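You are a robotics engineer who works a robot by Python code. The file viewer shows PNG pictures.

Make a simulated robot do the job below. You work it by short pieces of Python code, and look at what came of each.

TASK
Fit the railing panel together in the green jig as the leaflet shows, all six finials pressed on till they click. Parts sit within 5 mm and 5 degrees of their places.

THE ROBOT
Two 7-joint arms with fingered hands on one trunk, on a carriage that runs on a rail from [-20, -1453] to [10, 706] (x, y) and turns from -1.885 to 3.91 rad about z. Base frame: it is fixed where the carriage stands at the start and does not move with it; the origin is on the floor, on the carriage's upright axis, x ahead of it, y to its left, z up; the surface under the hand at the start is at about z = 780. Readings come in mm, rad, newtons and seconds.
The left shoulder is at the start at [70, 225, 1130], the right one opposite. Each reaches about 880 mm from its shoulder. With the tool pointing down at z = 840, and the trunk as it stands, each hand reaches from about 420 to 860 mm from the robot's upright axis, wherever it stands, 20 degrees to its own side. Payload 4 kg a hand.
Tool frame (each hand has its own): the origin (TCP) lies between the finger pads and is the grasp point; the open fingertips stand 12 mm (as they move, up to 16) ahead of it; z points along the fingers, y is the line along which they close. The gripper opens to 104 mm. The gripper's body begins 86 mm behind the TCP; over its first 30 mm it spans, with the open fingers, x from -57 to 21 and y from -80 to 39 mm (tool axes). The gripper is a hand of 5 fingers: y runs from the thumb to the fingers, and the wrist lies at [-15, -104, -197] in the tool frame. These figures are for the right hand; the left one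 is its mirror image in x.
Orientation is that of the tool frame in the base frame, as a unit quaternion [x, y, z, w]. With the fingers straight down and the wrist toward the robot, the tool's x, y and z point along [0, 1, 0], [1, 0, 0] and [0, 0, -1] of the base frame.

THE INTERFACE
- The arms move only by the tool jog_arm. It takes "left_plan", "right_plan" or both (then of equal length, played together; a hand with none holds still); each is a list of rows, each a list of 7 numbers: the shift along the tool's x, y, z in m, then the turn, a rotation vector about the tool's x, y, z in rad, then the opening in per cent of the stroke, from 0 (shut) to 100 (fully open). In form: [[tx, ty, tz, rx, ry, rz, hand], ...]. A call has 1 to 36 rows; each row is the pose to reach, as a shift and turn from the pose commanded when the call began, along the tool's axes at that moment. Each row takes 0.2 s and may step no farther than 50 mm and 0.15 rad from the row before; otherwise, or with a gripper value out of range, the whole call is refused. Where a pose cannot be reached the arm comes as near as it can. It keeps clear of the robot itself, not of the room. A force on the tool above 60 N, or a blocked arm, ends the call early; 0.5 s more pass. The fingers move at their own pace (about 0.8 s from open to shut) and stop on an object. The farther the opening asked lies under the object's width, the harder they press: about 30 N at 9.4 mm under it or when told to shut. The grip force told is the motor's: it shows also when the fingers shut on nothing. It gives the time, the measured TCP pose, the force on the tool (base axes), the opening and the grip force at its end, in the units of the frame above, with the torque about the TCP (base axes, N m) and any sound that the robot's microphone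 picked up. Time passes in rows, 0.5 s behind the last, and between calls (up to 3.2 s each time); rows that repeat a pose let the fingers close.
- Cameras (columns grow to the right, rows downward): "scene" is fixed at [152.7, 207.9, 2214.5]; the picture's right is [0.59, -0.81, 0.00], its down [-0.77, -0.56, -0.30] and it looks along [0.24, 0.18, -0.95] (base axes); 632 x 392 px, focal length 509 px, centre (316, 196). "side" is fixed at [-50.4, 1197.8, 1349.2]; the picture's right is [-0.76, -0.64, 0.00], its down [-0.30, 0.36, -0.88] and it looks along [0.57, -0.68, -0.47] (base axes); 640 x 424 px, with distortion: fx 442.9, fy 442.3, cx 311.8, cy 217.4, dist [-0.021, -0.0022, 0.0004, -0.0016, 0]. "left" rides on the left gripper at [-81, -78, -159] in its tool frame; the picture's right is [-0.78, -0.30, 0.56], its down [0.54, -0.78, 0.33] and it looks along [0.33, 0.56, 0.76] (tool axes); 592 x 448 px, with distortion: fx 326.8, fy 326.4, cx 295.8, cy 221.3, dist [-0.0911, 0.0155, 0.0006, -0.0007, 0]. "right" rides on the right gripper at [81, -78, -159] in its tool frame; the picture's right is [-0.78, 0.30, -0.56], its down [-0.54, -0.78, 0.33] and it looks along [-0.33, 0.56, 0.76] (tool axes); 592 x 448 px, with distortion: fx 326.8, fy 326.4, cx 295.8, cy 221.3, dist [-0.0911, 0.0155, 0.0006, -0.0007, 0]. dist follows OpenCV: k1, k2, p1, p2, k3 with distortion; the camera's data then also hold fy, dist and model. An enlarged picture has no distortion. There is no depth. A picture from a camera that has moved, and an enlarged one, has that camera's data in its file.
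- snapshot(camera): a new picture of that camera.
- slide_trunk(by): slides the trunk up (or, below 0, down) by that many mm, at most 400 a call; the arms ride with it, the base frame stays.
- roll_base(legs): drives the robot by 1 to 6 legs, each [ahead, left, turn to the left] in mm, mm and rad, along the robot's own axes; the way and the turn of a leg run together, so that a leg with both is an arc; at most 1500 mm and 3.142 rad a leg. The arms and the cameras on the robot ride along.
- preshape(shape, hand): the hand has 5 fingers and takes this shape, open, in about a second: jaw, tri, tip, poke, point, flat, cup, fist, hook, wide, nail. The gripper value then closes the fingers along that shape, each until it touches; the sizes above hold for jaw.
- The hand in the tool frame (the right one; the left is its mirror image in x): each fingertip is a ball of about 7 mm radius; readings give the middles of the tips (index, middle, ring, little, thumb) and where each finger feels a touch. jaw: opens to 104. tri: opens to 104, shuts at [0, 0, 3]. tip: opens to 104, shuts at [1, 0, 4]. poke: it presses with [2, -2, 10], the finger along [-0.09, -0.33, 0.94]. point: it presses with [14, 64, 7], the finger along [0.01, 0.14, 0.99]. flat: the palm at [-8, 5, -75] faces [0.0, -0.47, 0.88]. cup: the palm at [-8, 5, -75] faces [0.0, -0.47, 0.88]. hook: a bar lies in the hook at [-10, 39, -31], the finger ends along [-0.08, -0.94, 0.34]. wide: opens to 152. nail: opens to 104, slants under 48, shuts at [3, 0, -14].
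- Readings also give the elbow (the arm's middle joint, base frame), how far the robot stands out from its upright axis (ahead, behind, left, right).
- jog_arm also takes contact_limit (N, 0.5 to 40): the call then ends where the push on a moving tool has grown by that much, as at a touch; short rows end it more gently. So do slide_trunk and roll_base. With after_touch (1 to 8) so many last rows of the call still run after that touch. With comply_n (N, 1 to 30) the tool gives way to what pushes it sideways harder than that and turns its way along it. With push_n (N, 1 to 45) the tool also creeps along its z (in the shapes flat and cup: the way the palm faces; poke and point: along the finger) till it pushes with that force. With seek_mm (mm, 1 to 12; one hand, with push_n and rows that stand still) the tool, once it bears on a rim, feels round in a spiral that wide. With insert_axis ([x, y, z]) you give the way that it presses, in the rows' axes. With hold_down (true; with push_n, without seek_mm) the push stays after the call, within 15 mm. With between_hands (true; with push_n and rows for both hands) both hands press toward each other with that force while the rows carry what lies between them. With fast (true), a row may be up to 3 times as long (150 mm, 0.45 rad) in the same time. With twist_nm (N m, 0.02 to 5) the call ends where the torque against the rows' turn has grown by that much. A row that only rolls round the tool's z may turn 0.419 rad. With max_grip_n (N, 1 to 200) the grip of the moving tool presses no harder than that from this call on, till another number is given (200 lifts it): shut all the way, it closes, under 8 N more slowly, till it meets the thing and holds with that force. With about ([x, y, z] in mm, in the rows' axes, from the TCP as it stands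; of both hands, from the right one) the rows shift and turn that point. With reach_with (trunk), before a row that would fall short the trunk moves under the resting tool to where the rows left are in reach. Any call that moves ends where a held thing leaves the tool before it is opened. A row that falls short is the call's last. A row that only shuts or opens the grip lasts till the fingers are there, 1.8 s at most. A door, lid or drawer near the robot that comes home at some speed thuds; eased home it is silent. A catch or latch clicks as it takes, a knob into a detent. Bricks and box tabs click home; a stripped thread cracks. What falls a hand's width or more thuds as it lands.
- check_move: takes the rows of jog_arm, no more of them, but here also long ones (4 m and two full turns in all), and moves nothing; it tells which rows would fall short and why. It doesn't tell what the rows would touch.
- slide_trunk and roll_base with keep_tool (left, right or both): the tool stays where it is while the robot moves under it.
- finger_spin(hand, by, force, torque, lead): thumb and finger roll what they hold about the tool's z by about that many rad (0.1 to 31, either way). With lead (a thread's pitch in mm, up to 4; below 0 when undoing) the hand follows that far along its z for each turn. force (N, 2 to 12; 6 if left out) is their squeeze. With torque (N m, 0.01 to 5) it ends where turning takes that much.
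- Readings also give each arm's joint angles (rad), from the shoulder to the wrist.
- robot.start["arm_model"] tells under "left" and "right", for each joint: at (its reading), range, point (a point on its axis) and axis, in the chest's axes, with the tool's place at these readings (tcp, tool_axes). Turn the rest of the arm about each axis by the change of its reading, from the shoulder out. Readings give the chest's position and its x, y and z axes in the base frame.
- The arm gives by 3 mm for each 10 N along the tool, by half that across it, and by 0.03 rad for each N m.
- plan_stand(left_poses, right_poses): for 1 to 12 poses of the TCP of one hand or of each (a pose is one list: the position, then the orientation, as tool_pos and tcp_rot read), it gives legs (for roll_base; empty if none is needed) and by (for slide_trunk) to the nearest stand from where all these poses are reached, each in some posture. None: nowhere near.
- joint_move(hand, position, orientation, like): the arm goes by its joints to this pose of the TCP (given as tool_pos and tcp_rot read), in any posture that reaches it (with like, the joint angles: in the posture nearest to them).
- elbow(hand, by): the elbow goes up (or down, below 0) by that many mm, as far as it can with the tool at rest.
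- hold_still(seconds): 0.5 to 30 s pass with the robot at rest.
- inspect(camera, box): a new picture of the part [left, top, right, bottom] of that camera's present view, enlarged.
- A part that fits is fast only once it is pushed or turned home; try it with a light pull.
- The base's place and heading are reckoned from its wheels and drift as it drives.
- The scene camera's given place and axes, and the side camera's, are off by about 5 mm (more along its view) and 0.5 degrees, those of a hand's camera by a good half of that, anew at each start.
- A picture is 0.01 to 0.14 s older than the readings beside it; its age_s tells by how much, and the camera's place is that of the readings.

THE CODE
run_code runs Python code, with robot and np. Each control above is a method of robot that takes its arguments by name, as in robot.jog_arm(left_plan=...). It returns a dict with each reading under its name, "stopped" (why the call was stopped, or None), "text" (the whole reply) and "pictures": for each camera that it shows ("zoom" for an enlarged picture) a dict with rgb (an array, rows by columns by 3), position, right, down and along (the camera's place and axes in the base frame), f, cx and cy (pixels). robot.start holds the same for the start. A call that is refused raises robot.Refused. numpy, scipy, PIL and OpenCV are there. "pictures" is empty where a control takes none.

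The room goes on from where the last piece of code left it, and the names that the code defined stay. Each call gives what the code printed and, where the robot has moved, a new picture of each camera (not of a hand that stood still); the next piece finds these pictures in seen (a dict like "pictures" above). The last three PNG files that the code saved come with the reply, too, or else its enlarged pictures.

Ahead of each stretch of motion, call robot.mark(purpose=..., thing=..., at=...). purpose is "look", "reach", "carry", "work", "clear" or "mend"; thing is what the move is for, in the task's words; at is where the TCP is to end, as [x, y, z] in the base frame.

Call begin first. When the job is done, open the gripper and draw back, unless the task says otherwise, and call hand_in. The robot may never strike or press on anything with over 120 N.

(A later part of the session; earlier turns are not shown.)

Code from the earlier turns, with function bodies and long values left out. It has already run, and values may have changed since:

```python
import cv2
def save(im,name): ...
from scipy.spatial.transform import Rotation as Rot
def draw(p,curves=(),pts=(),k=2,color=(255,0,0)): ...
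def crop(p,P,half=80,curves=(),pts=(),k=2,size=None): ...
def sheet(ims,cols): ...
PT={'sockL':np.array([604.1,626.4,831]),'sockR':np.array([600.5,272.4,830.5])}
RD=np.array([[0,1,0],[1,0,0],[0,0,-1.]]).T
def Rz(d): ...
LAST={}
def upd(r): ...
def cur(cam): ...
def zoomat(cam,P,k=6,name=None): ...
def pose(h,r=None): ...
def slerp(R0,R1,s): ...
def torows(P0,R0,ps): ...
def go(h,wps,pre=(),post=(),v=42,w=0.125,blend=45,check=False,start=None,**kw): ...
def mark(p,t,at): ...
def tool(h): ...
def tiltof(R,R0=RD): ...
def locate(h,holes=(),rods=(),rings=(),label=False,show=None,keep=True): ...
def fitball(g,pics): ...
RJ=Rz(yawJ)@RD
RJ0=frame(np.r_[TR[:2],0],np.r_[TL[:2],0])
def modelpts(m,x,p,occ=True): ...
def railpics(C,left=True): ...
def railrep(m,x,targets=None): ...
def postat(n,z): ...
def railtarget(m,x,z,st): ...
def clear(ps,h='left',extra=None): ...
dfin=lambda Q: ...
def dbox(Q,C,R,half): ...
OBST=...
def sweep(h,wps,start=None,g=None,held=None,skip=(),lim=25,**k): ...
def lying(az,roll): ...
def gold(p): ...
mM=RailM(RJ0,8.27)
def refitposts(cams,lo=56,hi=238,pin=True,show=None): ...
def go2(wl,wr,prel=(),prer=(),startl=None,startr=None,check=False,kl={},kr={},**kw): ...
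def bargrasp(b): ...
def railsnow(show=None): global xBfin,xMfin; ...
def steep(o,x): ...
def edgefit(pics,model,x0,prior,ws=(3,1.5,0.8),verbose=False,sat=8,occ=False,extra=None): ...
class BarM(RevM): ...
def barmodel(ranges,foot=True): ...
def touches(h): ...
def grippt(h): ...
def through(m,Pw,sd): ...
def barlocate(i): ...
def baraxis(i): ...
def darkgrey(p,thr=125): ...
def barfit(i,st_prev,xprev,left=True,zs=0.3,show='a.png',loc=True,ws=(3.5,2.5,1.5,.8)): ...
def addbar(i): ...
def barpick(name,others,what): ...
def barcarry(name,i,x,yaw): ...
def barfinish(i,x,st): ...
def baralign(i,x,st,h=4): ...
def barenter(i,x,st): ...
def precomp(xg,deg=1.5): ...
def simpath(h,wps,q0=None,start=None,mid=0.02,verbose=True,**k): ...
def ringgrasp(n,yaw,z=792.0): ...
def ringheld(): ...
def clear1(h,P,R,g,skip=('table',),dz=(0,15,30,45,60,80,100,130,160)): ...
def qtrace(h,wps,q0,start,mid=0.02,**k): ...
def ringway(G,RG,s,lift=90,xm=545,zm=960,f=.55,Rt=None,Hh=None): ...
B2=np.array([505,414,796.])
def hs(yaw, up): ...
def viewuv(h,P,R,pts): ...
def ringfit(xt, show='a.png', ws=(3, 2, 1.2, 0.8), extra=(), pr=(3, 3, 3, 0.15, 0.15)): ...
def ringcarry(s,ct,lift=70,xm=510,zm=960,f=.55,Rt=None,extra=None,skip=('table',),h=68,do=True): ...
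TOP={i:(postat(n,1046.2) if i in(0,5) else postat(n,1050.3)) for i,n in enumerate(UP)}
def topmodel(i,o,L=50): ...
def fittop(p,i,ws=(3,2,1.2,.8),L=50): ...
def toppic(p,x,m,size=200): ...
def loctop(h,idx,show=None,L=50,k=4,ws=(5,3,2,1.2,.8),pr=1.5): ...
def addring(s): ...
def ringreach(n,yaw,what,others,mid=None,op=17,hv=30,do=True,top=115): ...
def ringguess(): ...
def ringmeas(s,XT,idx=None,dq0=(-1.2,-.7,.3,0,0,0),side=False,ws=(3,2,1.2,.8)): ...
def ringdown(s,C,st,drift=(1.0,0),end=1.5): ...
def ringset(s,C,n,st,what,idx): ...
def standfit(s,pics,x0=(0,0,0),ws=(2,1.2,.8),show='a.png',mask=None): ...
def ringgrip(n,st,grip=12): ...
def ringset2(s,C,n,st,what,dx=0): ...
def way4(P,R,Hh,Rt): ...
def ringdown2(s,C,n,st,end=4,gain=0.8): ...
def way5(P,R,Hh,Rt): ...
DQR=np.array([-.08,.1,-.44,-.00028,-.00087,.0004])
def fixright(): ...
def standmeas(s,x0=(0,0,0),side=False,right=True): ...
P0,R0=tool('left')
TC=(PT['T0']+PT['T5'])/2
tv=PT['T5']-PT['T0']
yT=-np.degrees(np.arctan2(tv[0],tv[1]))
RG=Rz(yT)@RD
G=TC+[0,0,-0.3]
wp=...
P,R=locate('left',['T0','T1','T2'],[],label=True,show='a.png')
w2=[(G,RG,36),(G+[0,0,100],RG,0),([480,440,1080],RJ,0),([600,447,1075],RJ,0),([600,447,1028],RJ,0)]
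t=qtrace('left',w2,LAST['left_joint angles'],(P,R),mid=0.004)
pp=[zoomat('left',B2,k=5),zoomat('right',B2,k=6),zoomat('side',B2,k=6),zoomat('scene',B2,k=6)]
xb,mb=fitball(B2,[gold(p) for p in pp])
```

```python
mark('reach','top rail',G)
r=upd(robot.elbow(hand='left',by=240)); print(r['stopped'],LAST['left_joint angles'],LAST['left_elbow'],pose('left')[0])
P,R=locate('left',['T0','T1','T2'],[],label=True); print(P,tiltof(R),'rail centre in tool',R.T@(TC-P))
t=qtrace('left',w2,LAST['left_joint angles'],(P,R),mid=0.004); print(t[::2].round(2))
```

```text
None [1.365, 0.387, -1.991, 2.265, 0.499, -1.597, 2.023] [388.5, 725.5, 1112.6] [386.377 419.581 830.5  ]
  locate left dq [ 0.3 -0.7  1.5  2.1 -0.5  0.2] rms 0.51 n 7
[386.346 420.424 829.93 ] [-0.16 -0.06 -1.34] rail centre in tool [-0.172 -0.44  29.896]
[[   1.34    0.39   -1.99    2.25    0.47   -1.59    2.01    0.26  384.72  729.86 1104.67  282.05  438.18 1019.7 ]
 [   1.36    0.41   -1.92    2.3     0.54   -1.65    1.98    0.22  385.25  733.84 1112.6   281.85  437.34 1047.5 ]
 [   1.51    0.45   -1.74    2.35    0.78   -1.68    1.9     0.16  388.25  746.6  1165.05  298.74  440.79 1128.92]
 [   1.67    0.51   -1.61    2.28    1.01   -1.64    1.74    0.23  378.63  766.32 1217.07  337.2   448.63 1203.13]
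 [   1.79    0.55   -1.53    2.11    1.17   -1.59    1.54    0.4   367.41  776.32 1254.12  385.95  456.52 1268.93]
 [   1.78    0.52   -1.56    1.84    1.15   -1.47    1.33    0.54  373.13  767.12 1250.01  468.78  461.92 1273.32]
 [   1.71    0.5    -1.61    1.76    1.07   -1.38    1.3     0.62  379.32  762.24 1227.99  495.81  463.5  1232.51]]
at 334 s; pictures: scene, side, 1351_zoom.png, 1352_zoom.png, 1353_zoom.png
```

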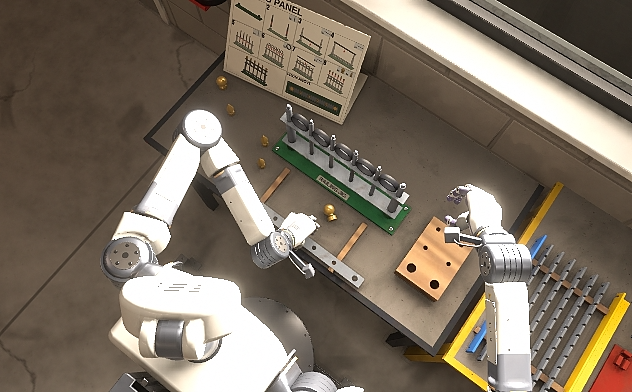

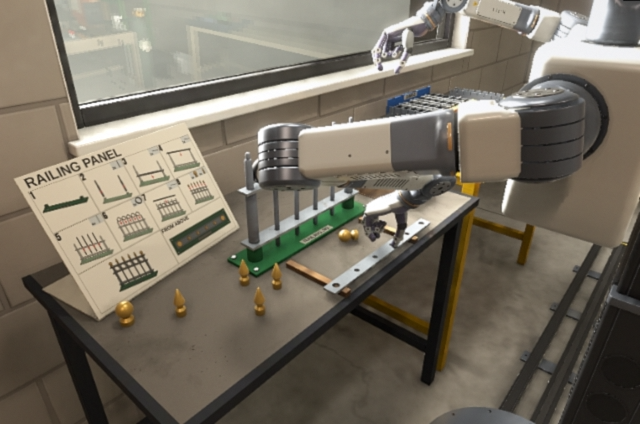

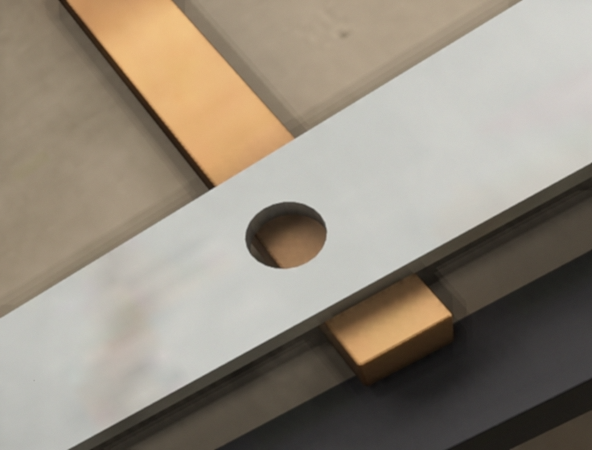

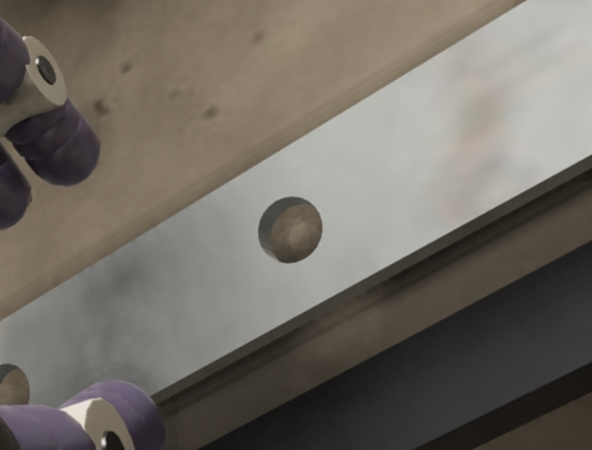

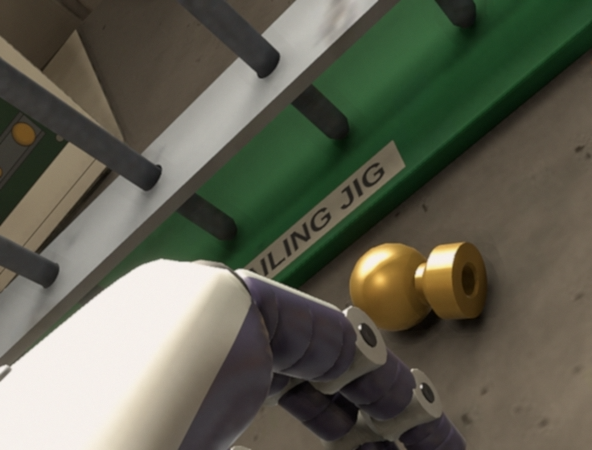

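```python
G=TC+[0.2,0.5,0.1]
r=go('left',[(G+[0,0,12],R,36,9),(G,R,36,5)],start=(P,R),blend=5,contact_limit=4)
P,R=locate('left',['T1','T2'],[],label=False); b=R.T@(TC-P); print('rail centre in tool',b)
if r['stopped'] is None:
    d=G-P; d=d*(np.abs(d)>0.5); print(d)
    r=go('left',[(P+d,R,32)] if d.any() else [],pre=[] if d.any() else [30],post=[0,0],start=(P,R),max_grip_n=20); print(LAST['left_fingertips'])
    P,R=tool('left'); print('rail centre in tool',R.T@(TC-P))
```

```text
left t=336.0 P=[387.8 419.4 801. ] tilt=[-0.08  0.24 -1.35] F=[ 0.2  0.3 -0.2] Tq=[ 0.    0.   -0.01] w=37.1 grip=0.1 err=[ 1.6 -1.3  0.9] [ 1.  5. -0.]
   q [ 1.316  0.379 -2.044  2.21   0.429 -1.555  2.037] elbow [ 386.8  727.  1098.7] chest z 1187.7 stopped: None
   > left joints allow a turn about the tool's z of: [1.571, -1.222]
  locate left dq [-0.6 -0.8  0.4  0.5 -0.6 -0.2] rms 0.16 n 2
rail centre in tool [-1.137 -0.922  0.951]
[-0.75  -0.617 -0.847]
left t=337.7 P=[386.  420.4 800.4] tilt=[-0.08  0.24 -1.35] F=[-1.4  0.5 -0.2] Tq=[ 0.01 -0.02  0.  ] w=27.1 grip=19.8 err=[-0.2 -0.3  0.3] [ 0.  3. -0.]
   q [ 1.311  0.375 -2.046  2.208  0.424 -1.559  2.04 ] elbow [ 383.9  724.1 1096.9] chest z 1187.7 stopped: None
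   > left_mean force: [-1.2, 0.44, 0.03]
   > left_touch: [[-9.2, 16.0, 4.3], [9.7, 16.8, 3.1], -, -, [-0.3, -13.8, 1.3]]
   > left joints allow a turn about the tool's z of: [1.571, -1.222]
[[-9.2, 20.4, 3.9], [9.4, 20.8, 2.2], [25.1, -6.6, -63.1], [36.5, -7.3, -68.9], [-0.6, -18.3, 1.4]]
rail centre in tool [ 0.183  0.529 -0.593]
at 338 s; pictures: scene, left, side, 1357_zoom.png, 1358_zoom.png
```

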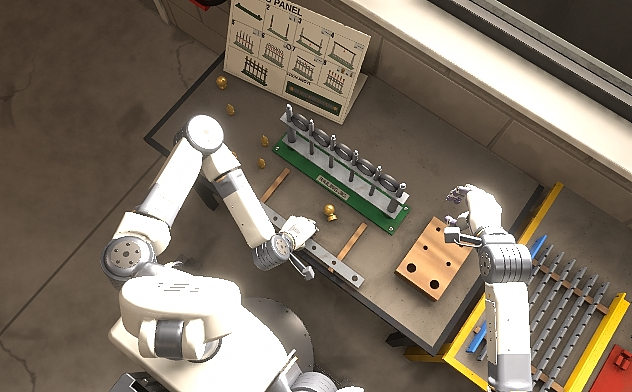

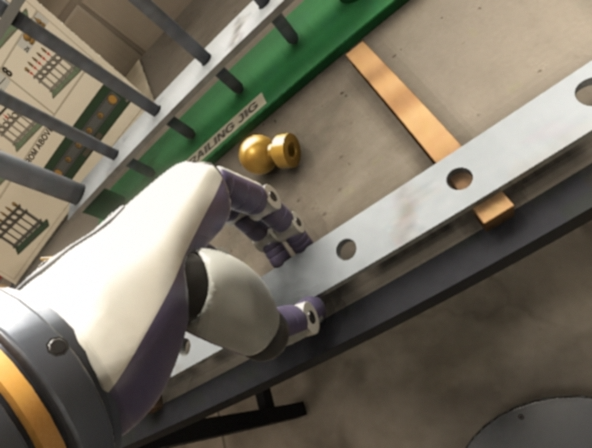

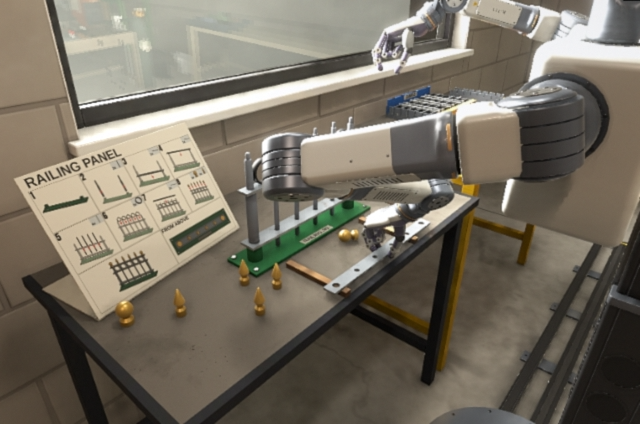

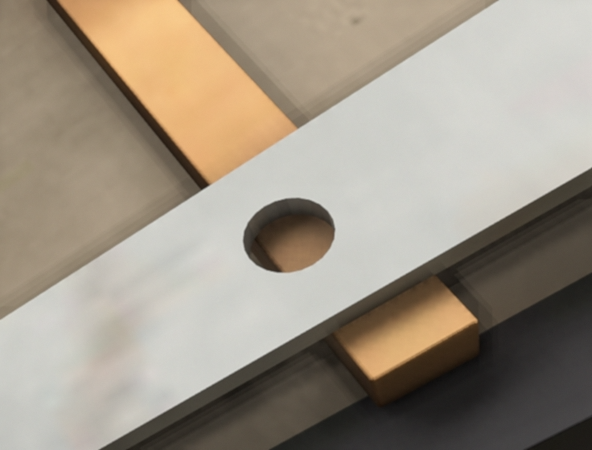

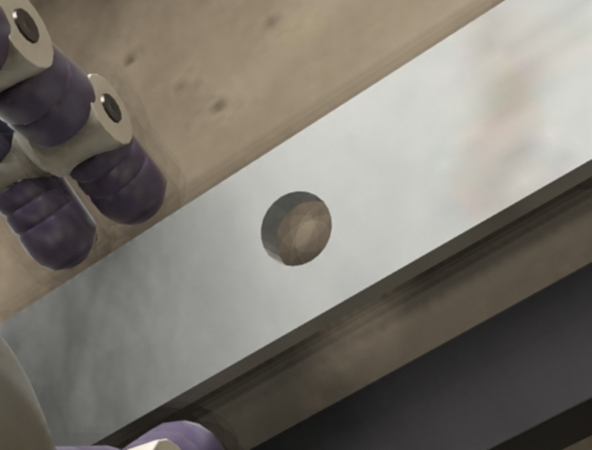

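```python
st0=(P,R); ct=R.T@(TC-P); PC=(postat('postR',1030)+postat('postL',1030))/2
RTT=Rz(-0.67-yT)@R; Hh=np.r_[PC[:2],1074]-RTT@ct
held=np.array([np.r_[a,b,3,4] for a in range(-196,197,8) for b in(-11,0,11)])
wp=[(P+[0,0,60],R,0,16),([470,440,1095],slerp(R,RTT,.7),0,34),(Hh+[-25,0,14],RTT,0,26),(Hh,RTT,0,9)]
OBST.pop('railT',None); sweep('left',wp,start=st0,g=30,held=held,lim=45,skip=('table',),blend=50); go('left',wp,start=st0,blend=50,check=True)
mark('carry','top rail',np.r_[PC[:2],1028.5]); r=go('left',wp,start=st0,blend=50); print(LAST['left_fingertips'])
fixright(); P,R=tool('left'); C=P+R@ct
pp=railpics(C); x=edgefit(pp,mM,np.r_[C,0,0,0,15,6],[3,3,3,.05,.05,.02,.05,.05],ws=(8,5,3,1.5,.8),verbose=True); railrep(mM,x)
save(sheet([cv2.resize(draw(p,[modelpts(mM,x,p,False)]),(640,440),interpolation=cv2.INTER_AREA) for p in pp],3),'a.png')
```

```text
20 rows; clearances: {'pick4': (16.3, 19, [108, 0, 3, 4]), 'pick3': (16.3, 19, [36, 0, 3, 4]), 'pick2': (16.5, 19, [-36, 0, 3, 4]), 'pick1': (16.9, 19, [-108, 0, 3, 4]), 'postR': (20.1, 19, [-180, 0, 3, 4]), 'postL': (19.0, 19, [180, 0, 3, 4]), 'ring3': (42.0, 19, [0, -22, 3, 8]), 'ring5': (43.5, 19, [140, 0, 3, 4]), 'ring4': (43.8, 19, [68, 0, 3, 4]), 'ring2': (44.3, 19, [-68, 0, 3, 4]), 'ring1': (44.6, 19, [-140, 0, 3, 4])}
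20 rows: every row is in reach
left fingertips at the last pose, as now bent (base frame): [[620.0, 438.0, 1069.0], [621.0, 456.0, 1070.0], [594.0, 473.0, 1137.0], [594.0, 484.0, 1142.0], [581.0, 448.0, 1071.0]]
left t=342.7 P=[ 600.2  446.4 1073.6] tilt=[-0.08  0.08 -0.79] F=[-0.2  0.2 -5.1] Tq=[ 0.    0.   -0.01] w=26.1 grip=19.6 err=[ 0.1 -1.1  0.2] [ 2. -1.  1.]
   q [ 1.749  0.497 -1.552  1.751  1.133 -1.436  1.264] elbow [ 380.8  762.5 1245.4] chest z 1190.1 stopped: None
   > left_touch: [[-8.7, 16.4, 3.9], [6.6, 17.0, 2.6], -, -, [0.0, -14.2, 2.1]]
   > left joints allow a turn about the tool's z of: [2.618, -2.269]
[[-9.3, 21.1, 4.5], [8.0, 20.2, 2.7], [24.8, -3.6, -64.9], [36.3, -5.7, -70.3], [-0.6, -18.3, 1.4]]
    scene 159 0.48    scene 164 0.14    side 238 0.09    side 116 0.1    right 232 0.35    left 162 0.23
rail centre [ 599.36  446.47 1073.71] pitch/roll/yaw deg [-1.34  0.39 -0.25] ends z 1077.9 1069.6
   hole 0 off post by [-2.38 -1.05]
   hole 5 off post by [ 0.04 -1.39]
at 343 s; pictures: scene, left, side, a.png
```

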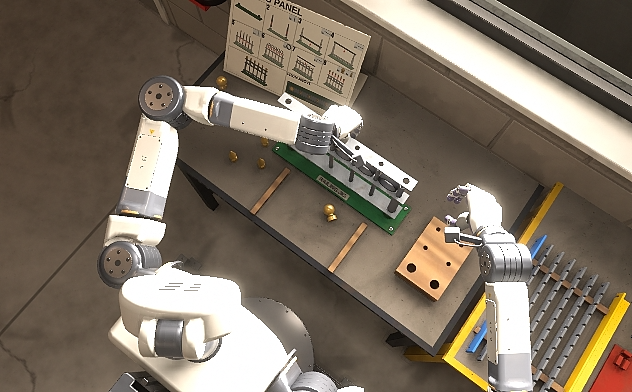

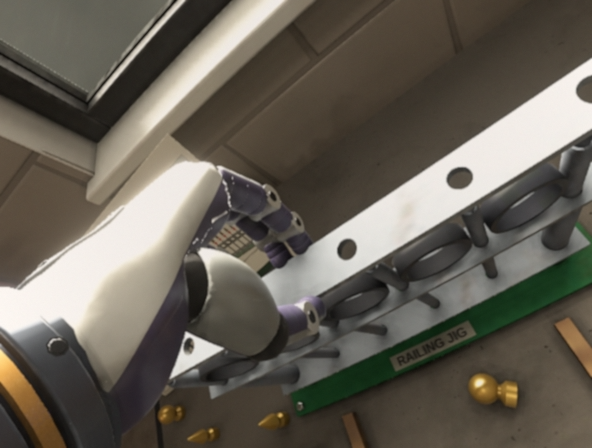

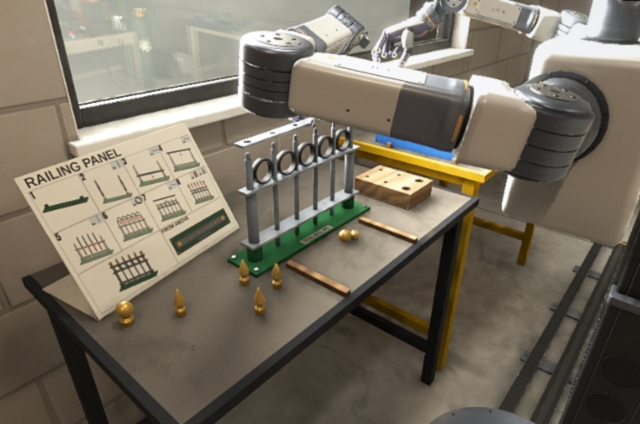

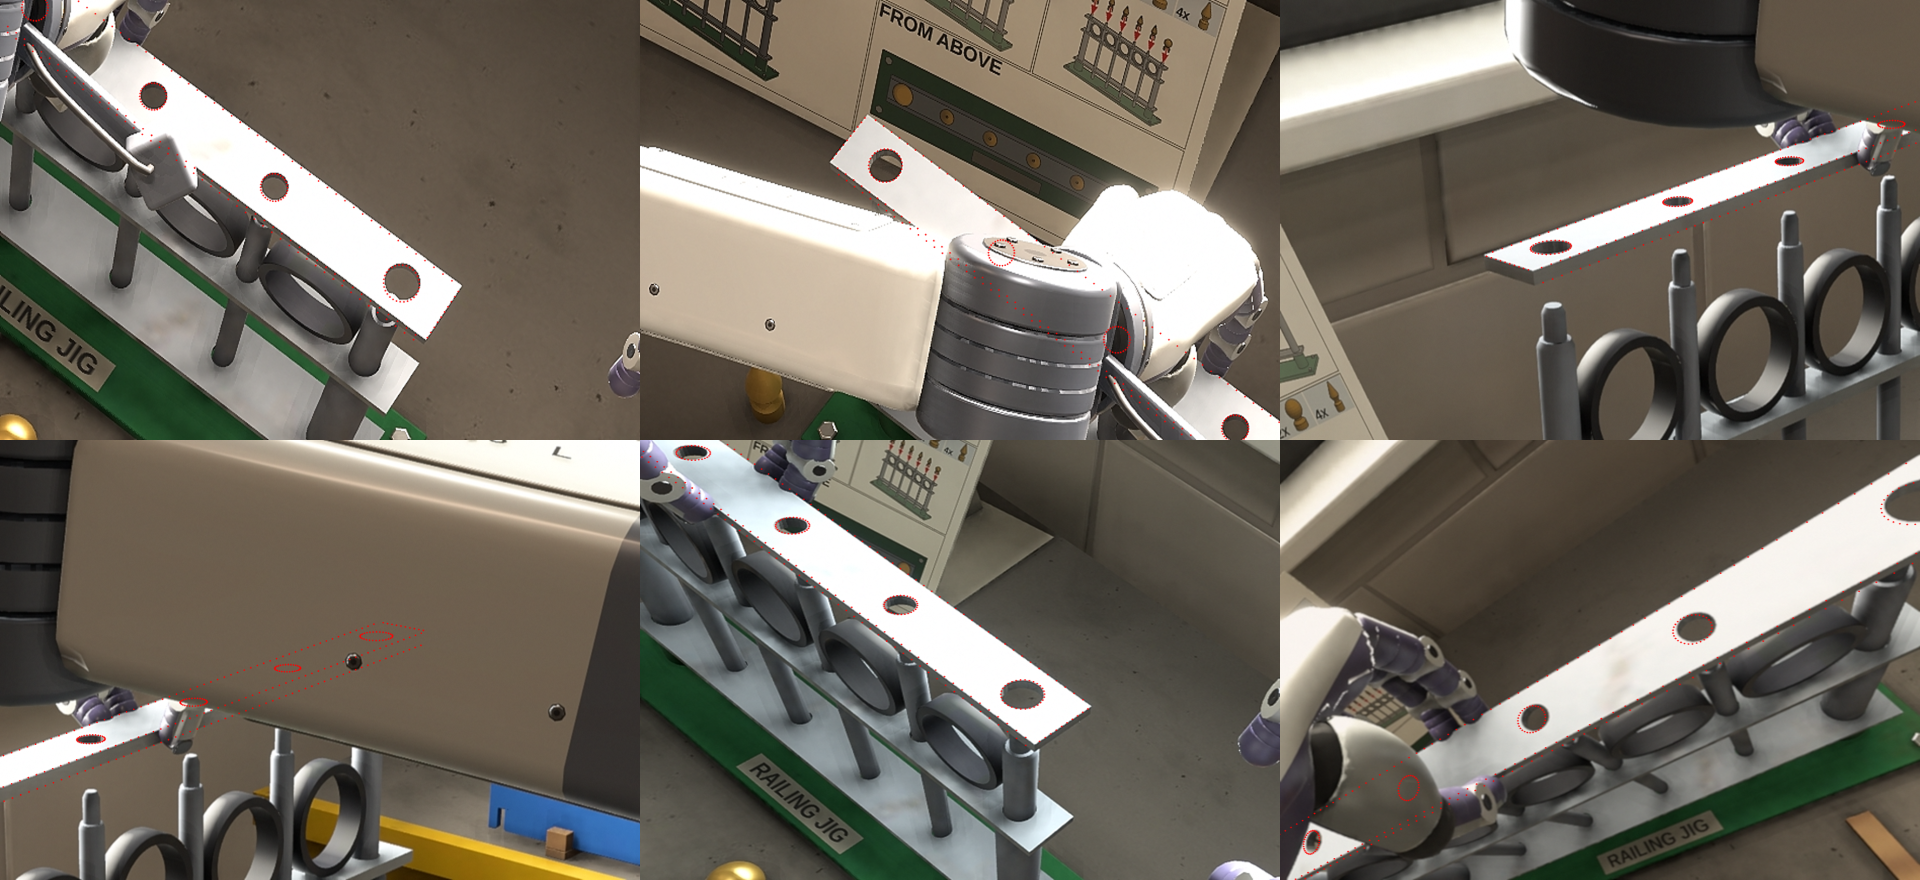

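```python
def railmeas(x0,ws=(2.5,1.5,.8),show='a.png'):
    fixright(); C=x0[:3]; e=RJ0[:,0]
    pp=[zoomat('scene',C-e*130,k=5.5),zoomat('scene',C+e*150,k=6),zoomat('side',C+e*130,k=5.5),zoomat('right',C-e*130,k=3)]
    x=edgefit(pp,mM,x0,[3,3,3,.05,.05,.02,.05,.05],ws=ws,verbose=True); railrep(mM,x)
    for i in range(6):
        H=mM.hole(x,i); ax=TOP[i]-PT['K%d'%i]; Q=TOP[i]+ax*(min(H[2]-3,TOP[i][2])-TOP[i][2])/ax[2]; print('   ',i,(H-Q)[:2].round(2),round(H[2]-6-TOP[i][2],1),end=';')
    print()
    if show: save(sheet([cv2.resize(draw(p,[modelpts(mM,x,p,False)]),(800,560),interpolation=cv2.INTER_AREA) for p in pp],2),show)
    return x
x=railmeas(x)
```

```text
scene 199 0.06    scene 114 0.07    side 237 0.09    right 63 0.35
rail centre [ 599.9   446.52 1073.51] pitch/roll/yaw deg [-1.28  0.48 -0.08] ends z 1077.5 1069.6
   hole 0 off post by [-1.32 -1.02]
   hole 5 off post by [ 0.04 -1.33]
    0 [-1.05 -1.11] 25.4;    1 [-0.49 -0.95] 19.6;    2 [-0.04 -0.59] 18.1;    3 [ 0.35 -1.03] 16.5;    4 [ 0.46 -0.2 ] 15.0;    5 [ 0.1  -1.27] 17.4;
at 343 s; pictures: a.png
```

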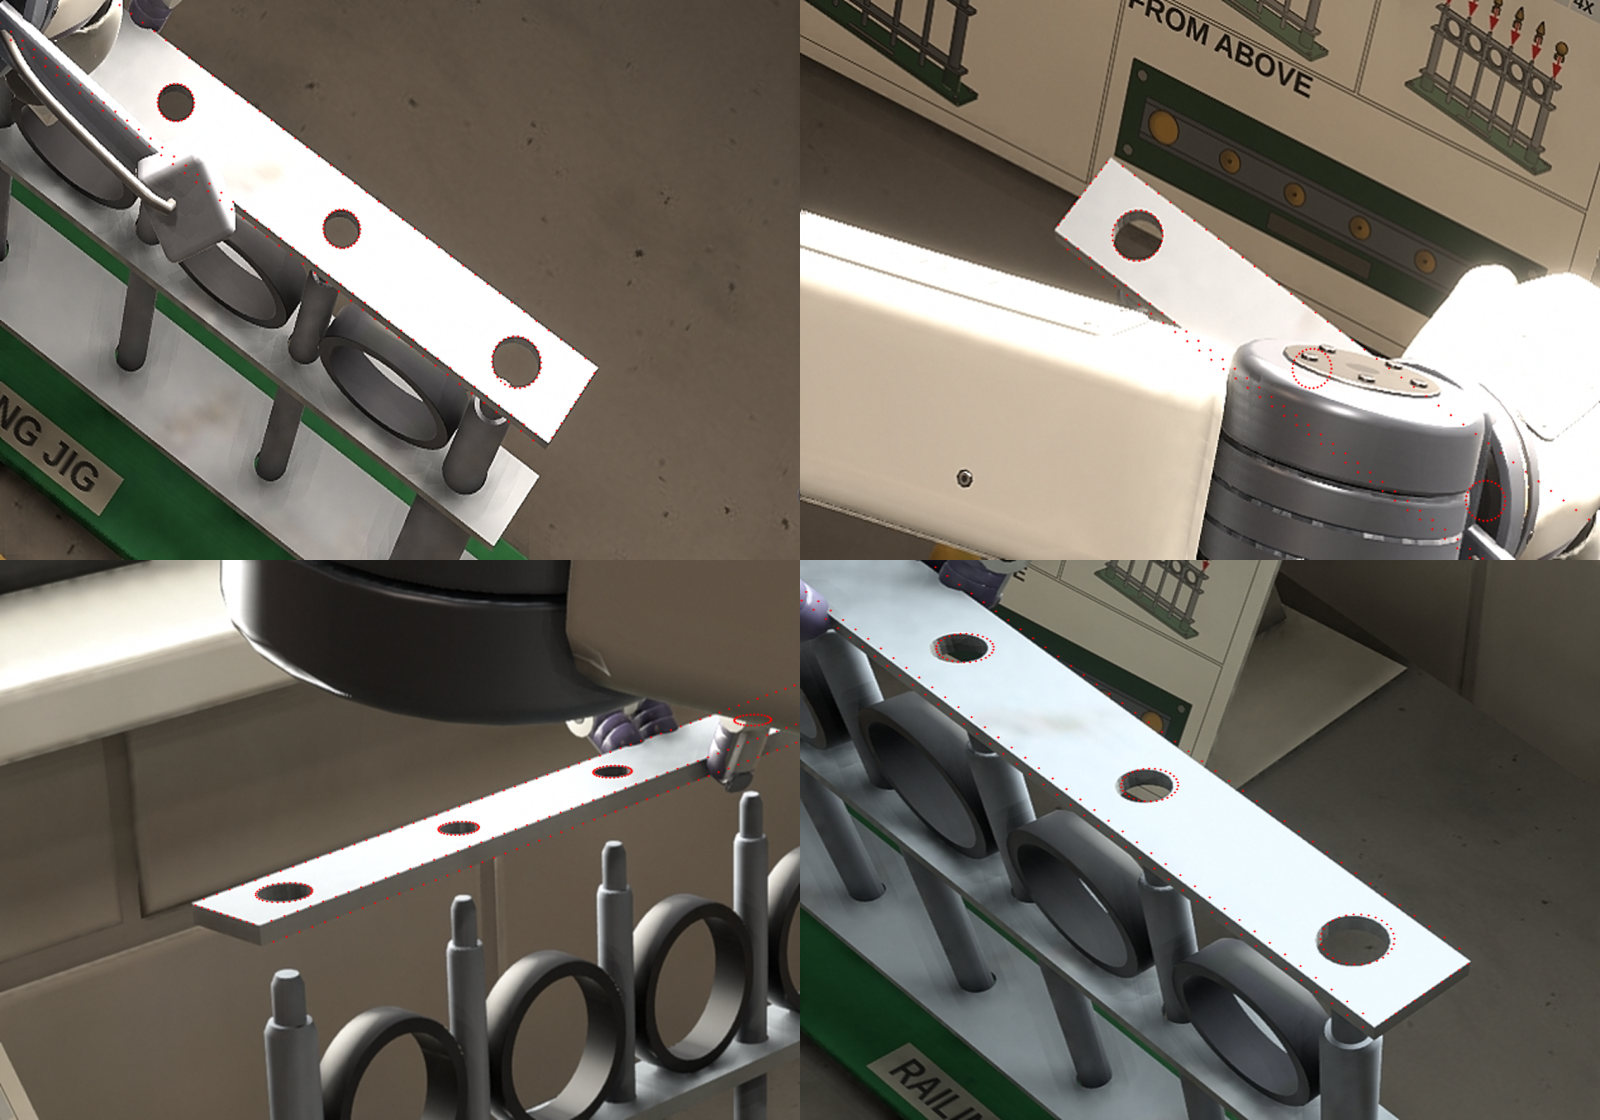

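```python
def fixright():
    global DQR
    p=cur('right'); key=(tuple(p['position']),tuple(p['along']))
    if getattr(fixright,'key',None)!=key:
        locate('right',[],[('postR',[(105,195,12.5)]),('pick1',[(100,195,6)]),('pick2',[(100,195,6)]),('pick3',[(100,195,6)])],label=True,show='b.png'); DQR=p['dq'].copy(); fixright.key=key
    p['dq'][:]=DQR
x=railmeas(x)
```

```text
locate right dq [ 0.   0.  -0.  -0.8  1.6  1.1] rms 3.32 n 12
    scene 198 0.11    scene 118 0.09    side 241 0.1    right 210 0.08
rail centre [ 599.91  446.48 1073.31] pitch/roll/yaw deg [-1.18  0.48 -0.07] ends z 1077.0 1069.7
   hole 0 off post by [-1.26 -1.06]
   hole 5 off post by [ 0.02 -1.36]
    0 [-0.99 -1.15] 24.9;    1 [-0.45 -0.99] 19.2;    2 [-0.01 -0.62] 17.8;    3 [ 0.36 -1.07] 16.4;    4 [ 0.45 -0.23] 15.0;    5 [ 0.08 -1.3 ] 17.5;
at 343 s; pictures: b.png, a.png
```

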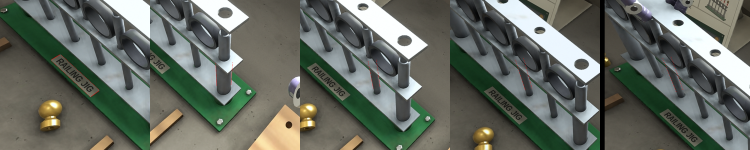

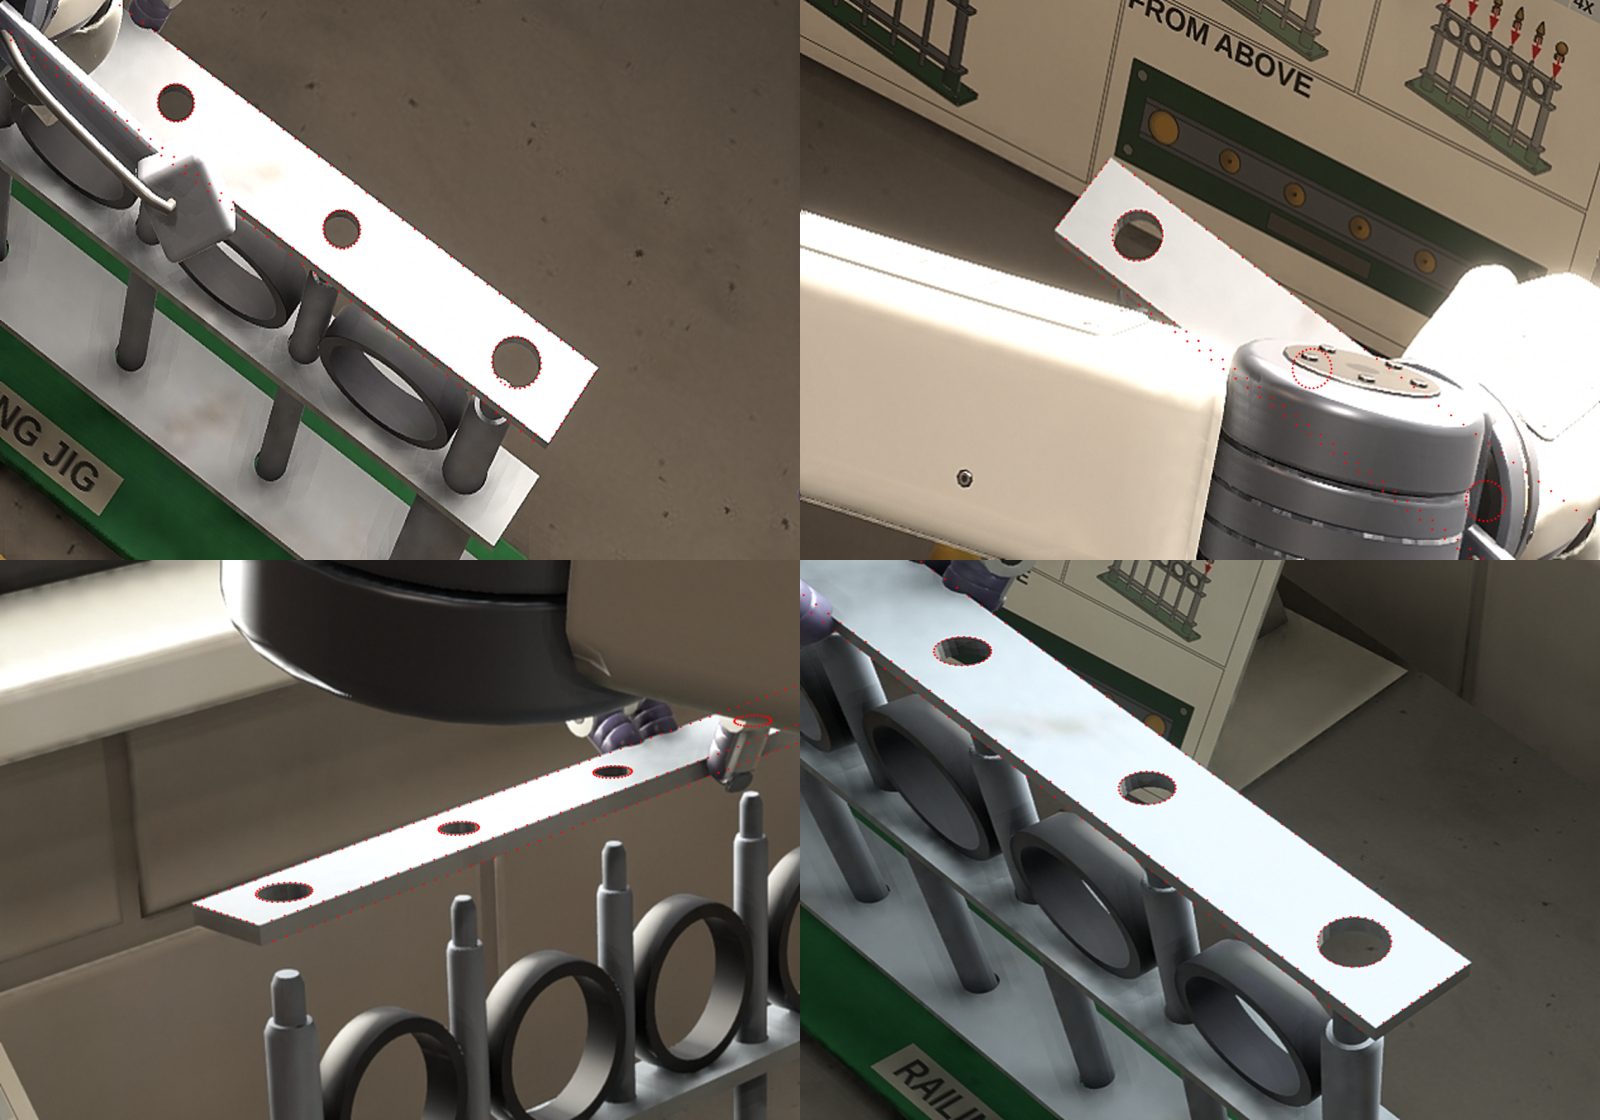

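```python
st=tool('left'); Pt,Rt=railtarget(mM,x,1046.5,st); print(Pt-st[0])
r=go('left',[(Pt+[0,0,17],Rt,0,4),(Pt,Rt,0,4)],w=0.012,start=st,blend=3,contact_limit=3)
P,R=tool('left'); x0=x.copy(); x0[:3]+=P-st[0]; x0[3:6]=0; x=railmeas(x0,ws=(4,2.5,1.5,.8))
```

```text
[  0.646   1.197 -26.824]
left t=344.8 P=[ 601.2  450.1 1047.2] tilt=[ 0.97 -0.49 -0.63] F=[ 0.7 -0.4 -6. ] Tq=[-0.01  0.01 -0.01] w=26.1 grip=20.0 err=[1.1 2.9 0.1] [-0. -3.  1.]
   q [ 1.709  0.496 -1.583  1.768  1.066 -1.424  1.297] elbow [ 378.2  760.7 1232.8] chest z 1190.1 stopped: None
   > left_touch: [[-9.6, 15.4, 4.1], [8.3, 15.7, 3.5], -, -, [0.2, -14.4, 1.6]]
   > left joints allow a turn about the tool's z of: [2.793, -2.269]
  locate right dq [ 0.1  0.   0.  -0.9  1.6  1.1] rms 3.08 n 12
    scene 218 0.11    scene 130 0.07    side 238 0.06    right 221 0.07
rail centre [ 601.52  449.37 1046.28] pitch/roll/yaw deg [ 0.05 -0.19  0.51] ends z 1046.1 1046.4
   hole 0 off post by [2.09 1.74]
   hole 5 off post by [-0.17  1.62]
    0 [2.39 1.7 ] -5.9;    1 [2.2  1.88] -10.1;    2 [1.92 2.23] -9.9;    3 [1.59 1.85] -9.9;    4 [0.99 2.64] -9.8;    5 [-0.07  1.66] -5.7;
at 345 s; pictures: scene, left, side, b.png, a.png
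```

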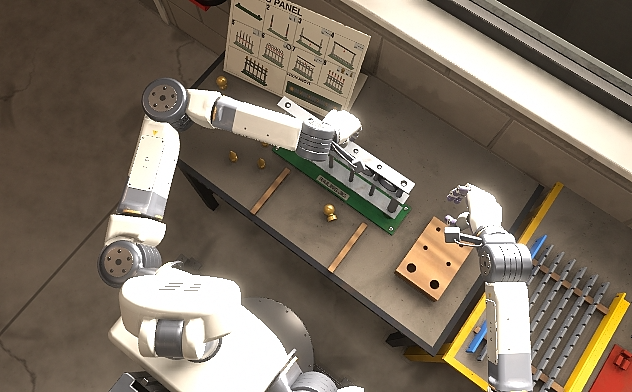

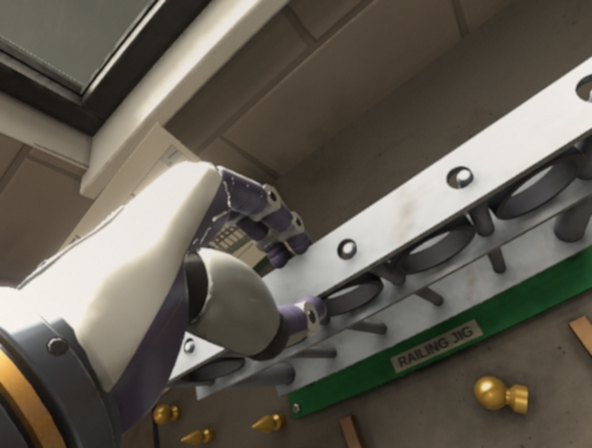

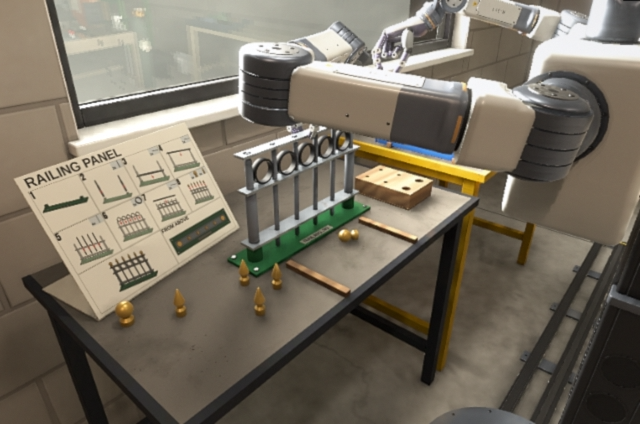

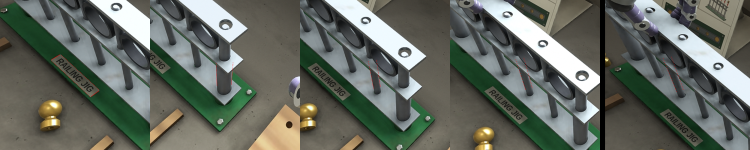

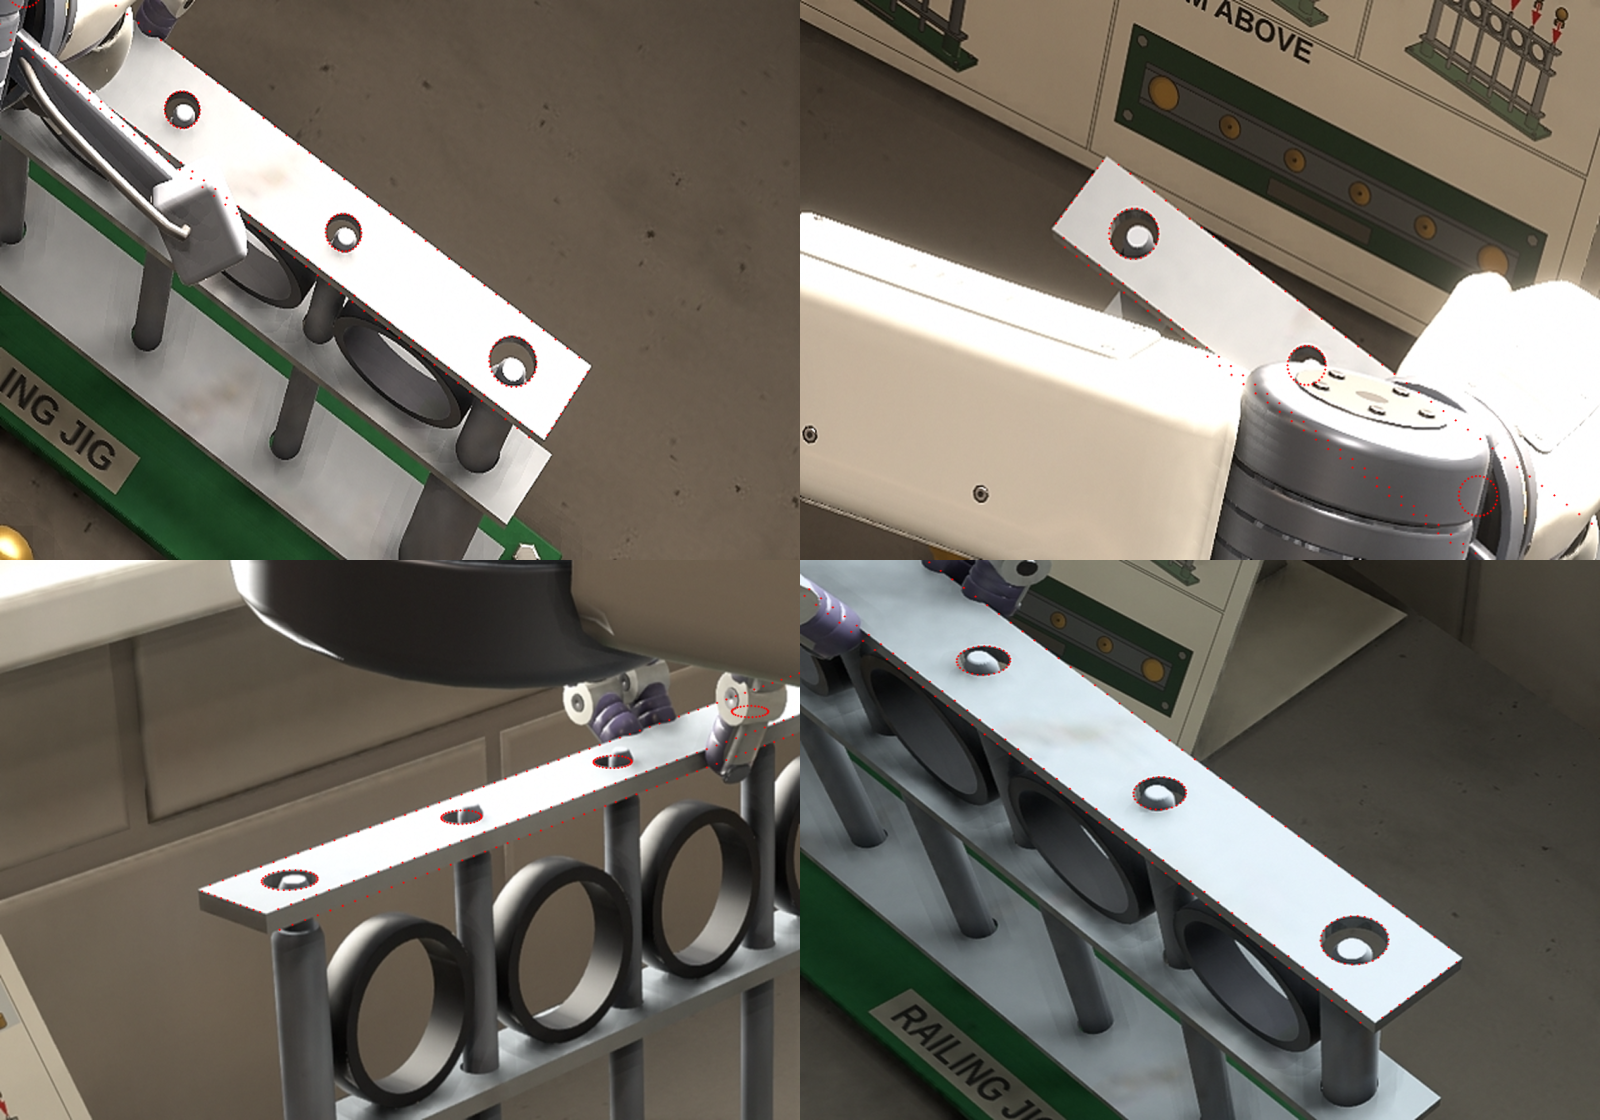

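```python
st=tool('left'); Pt,Rt=railtarget(mM,x,1044.5,st); Pt+=[-0.2,-0.15,0]; print(Pt-st[0],np.degrees(Rot.from_matrix(Rt@st[1].T).as_rotvec()))
Rt=Rz(np.degrees(Rot.from_matrix(Rt@st[1].T).as_rotvec())[2])@st[1]
r=go('left',[(Pt,Rt,0,1.5)],w=0.005,start=st,contact_limit=3)
x0=x.copy(); x0[:3]+=Pt-st[0]; x0[5]=np.radians(0.14); x=railmeas(x0,ws=(2.5,1.5,.8))
```

```text
[-1.15  -1.821 -1.781] [-0.046  0.193 -0.365]
left t=345.7 P=[ 599.1  447.5 1044.9] tilt=[ 1.13 -0.32 -0.95] F=[ 0.9 -0.7 -5.1] Tq=[-0.03  0.03  0.  ] w=26.1 grip=19.6 err=[-0.4 -0.4 -0.3] [-0.  2. -4.]
   q [ 1.705  0.496 -1.583  1.772  1.065 -1.421  1.295] elbow [ 381.5  762.1 1232. ] chest z 1190.1 stopped: None
   > left_touch: [[-9.3, 16.4, 4.2], [9.2, 16.3, 3.0], -, -, [0.1, -14.4, 1.4]]
   > left joints allow a turn about the tool's z of: [2.793, -2.269]
  locate right dq [ 0.   0.1 -0.1 -0.7  1.7  1. ] rms 3.0 n 12
    scene 211 0.17    scene 141 0.07    side 244 0.06    right 208 0.09
rail centre [ 599.76  447.5  1044.17] pitch/roll/yaw deg [ 0.1  -0.13 -0.22] ends z 1043.9 1044.5
   hole 0 off post by [-1.92 -0.11]
   hole 5 off post by [ 0.31 -0.28]
    0 [-1.61 -0.14] -8.2;    1 [-0.9   0.03] -12.3;    2 [-0.29  0.36] -12.1;    3 [ 0.26 -0.02] -12.0;    4 [0.55 0.74] -11.8;    5 [ 0.42 -0.23] -7.6;
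at 346 s; pictures: scene, side, b.png, a.png
```

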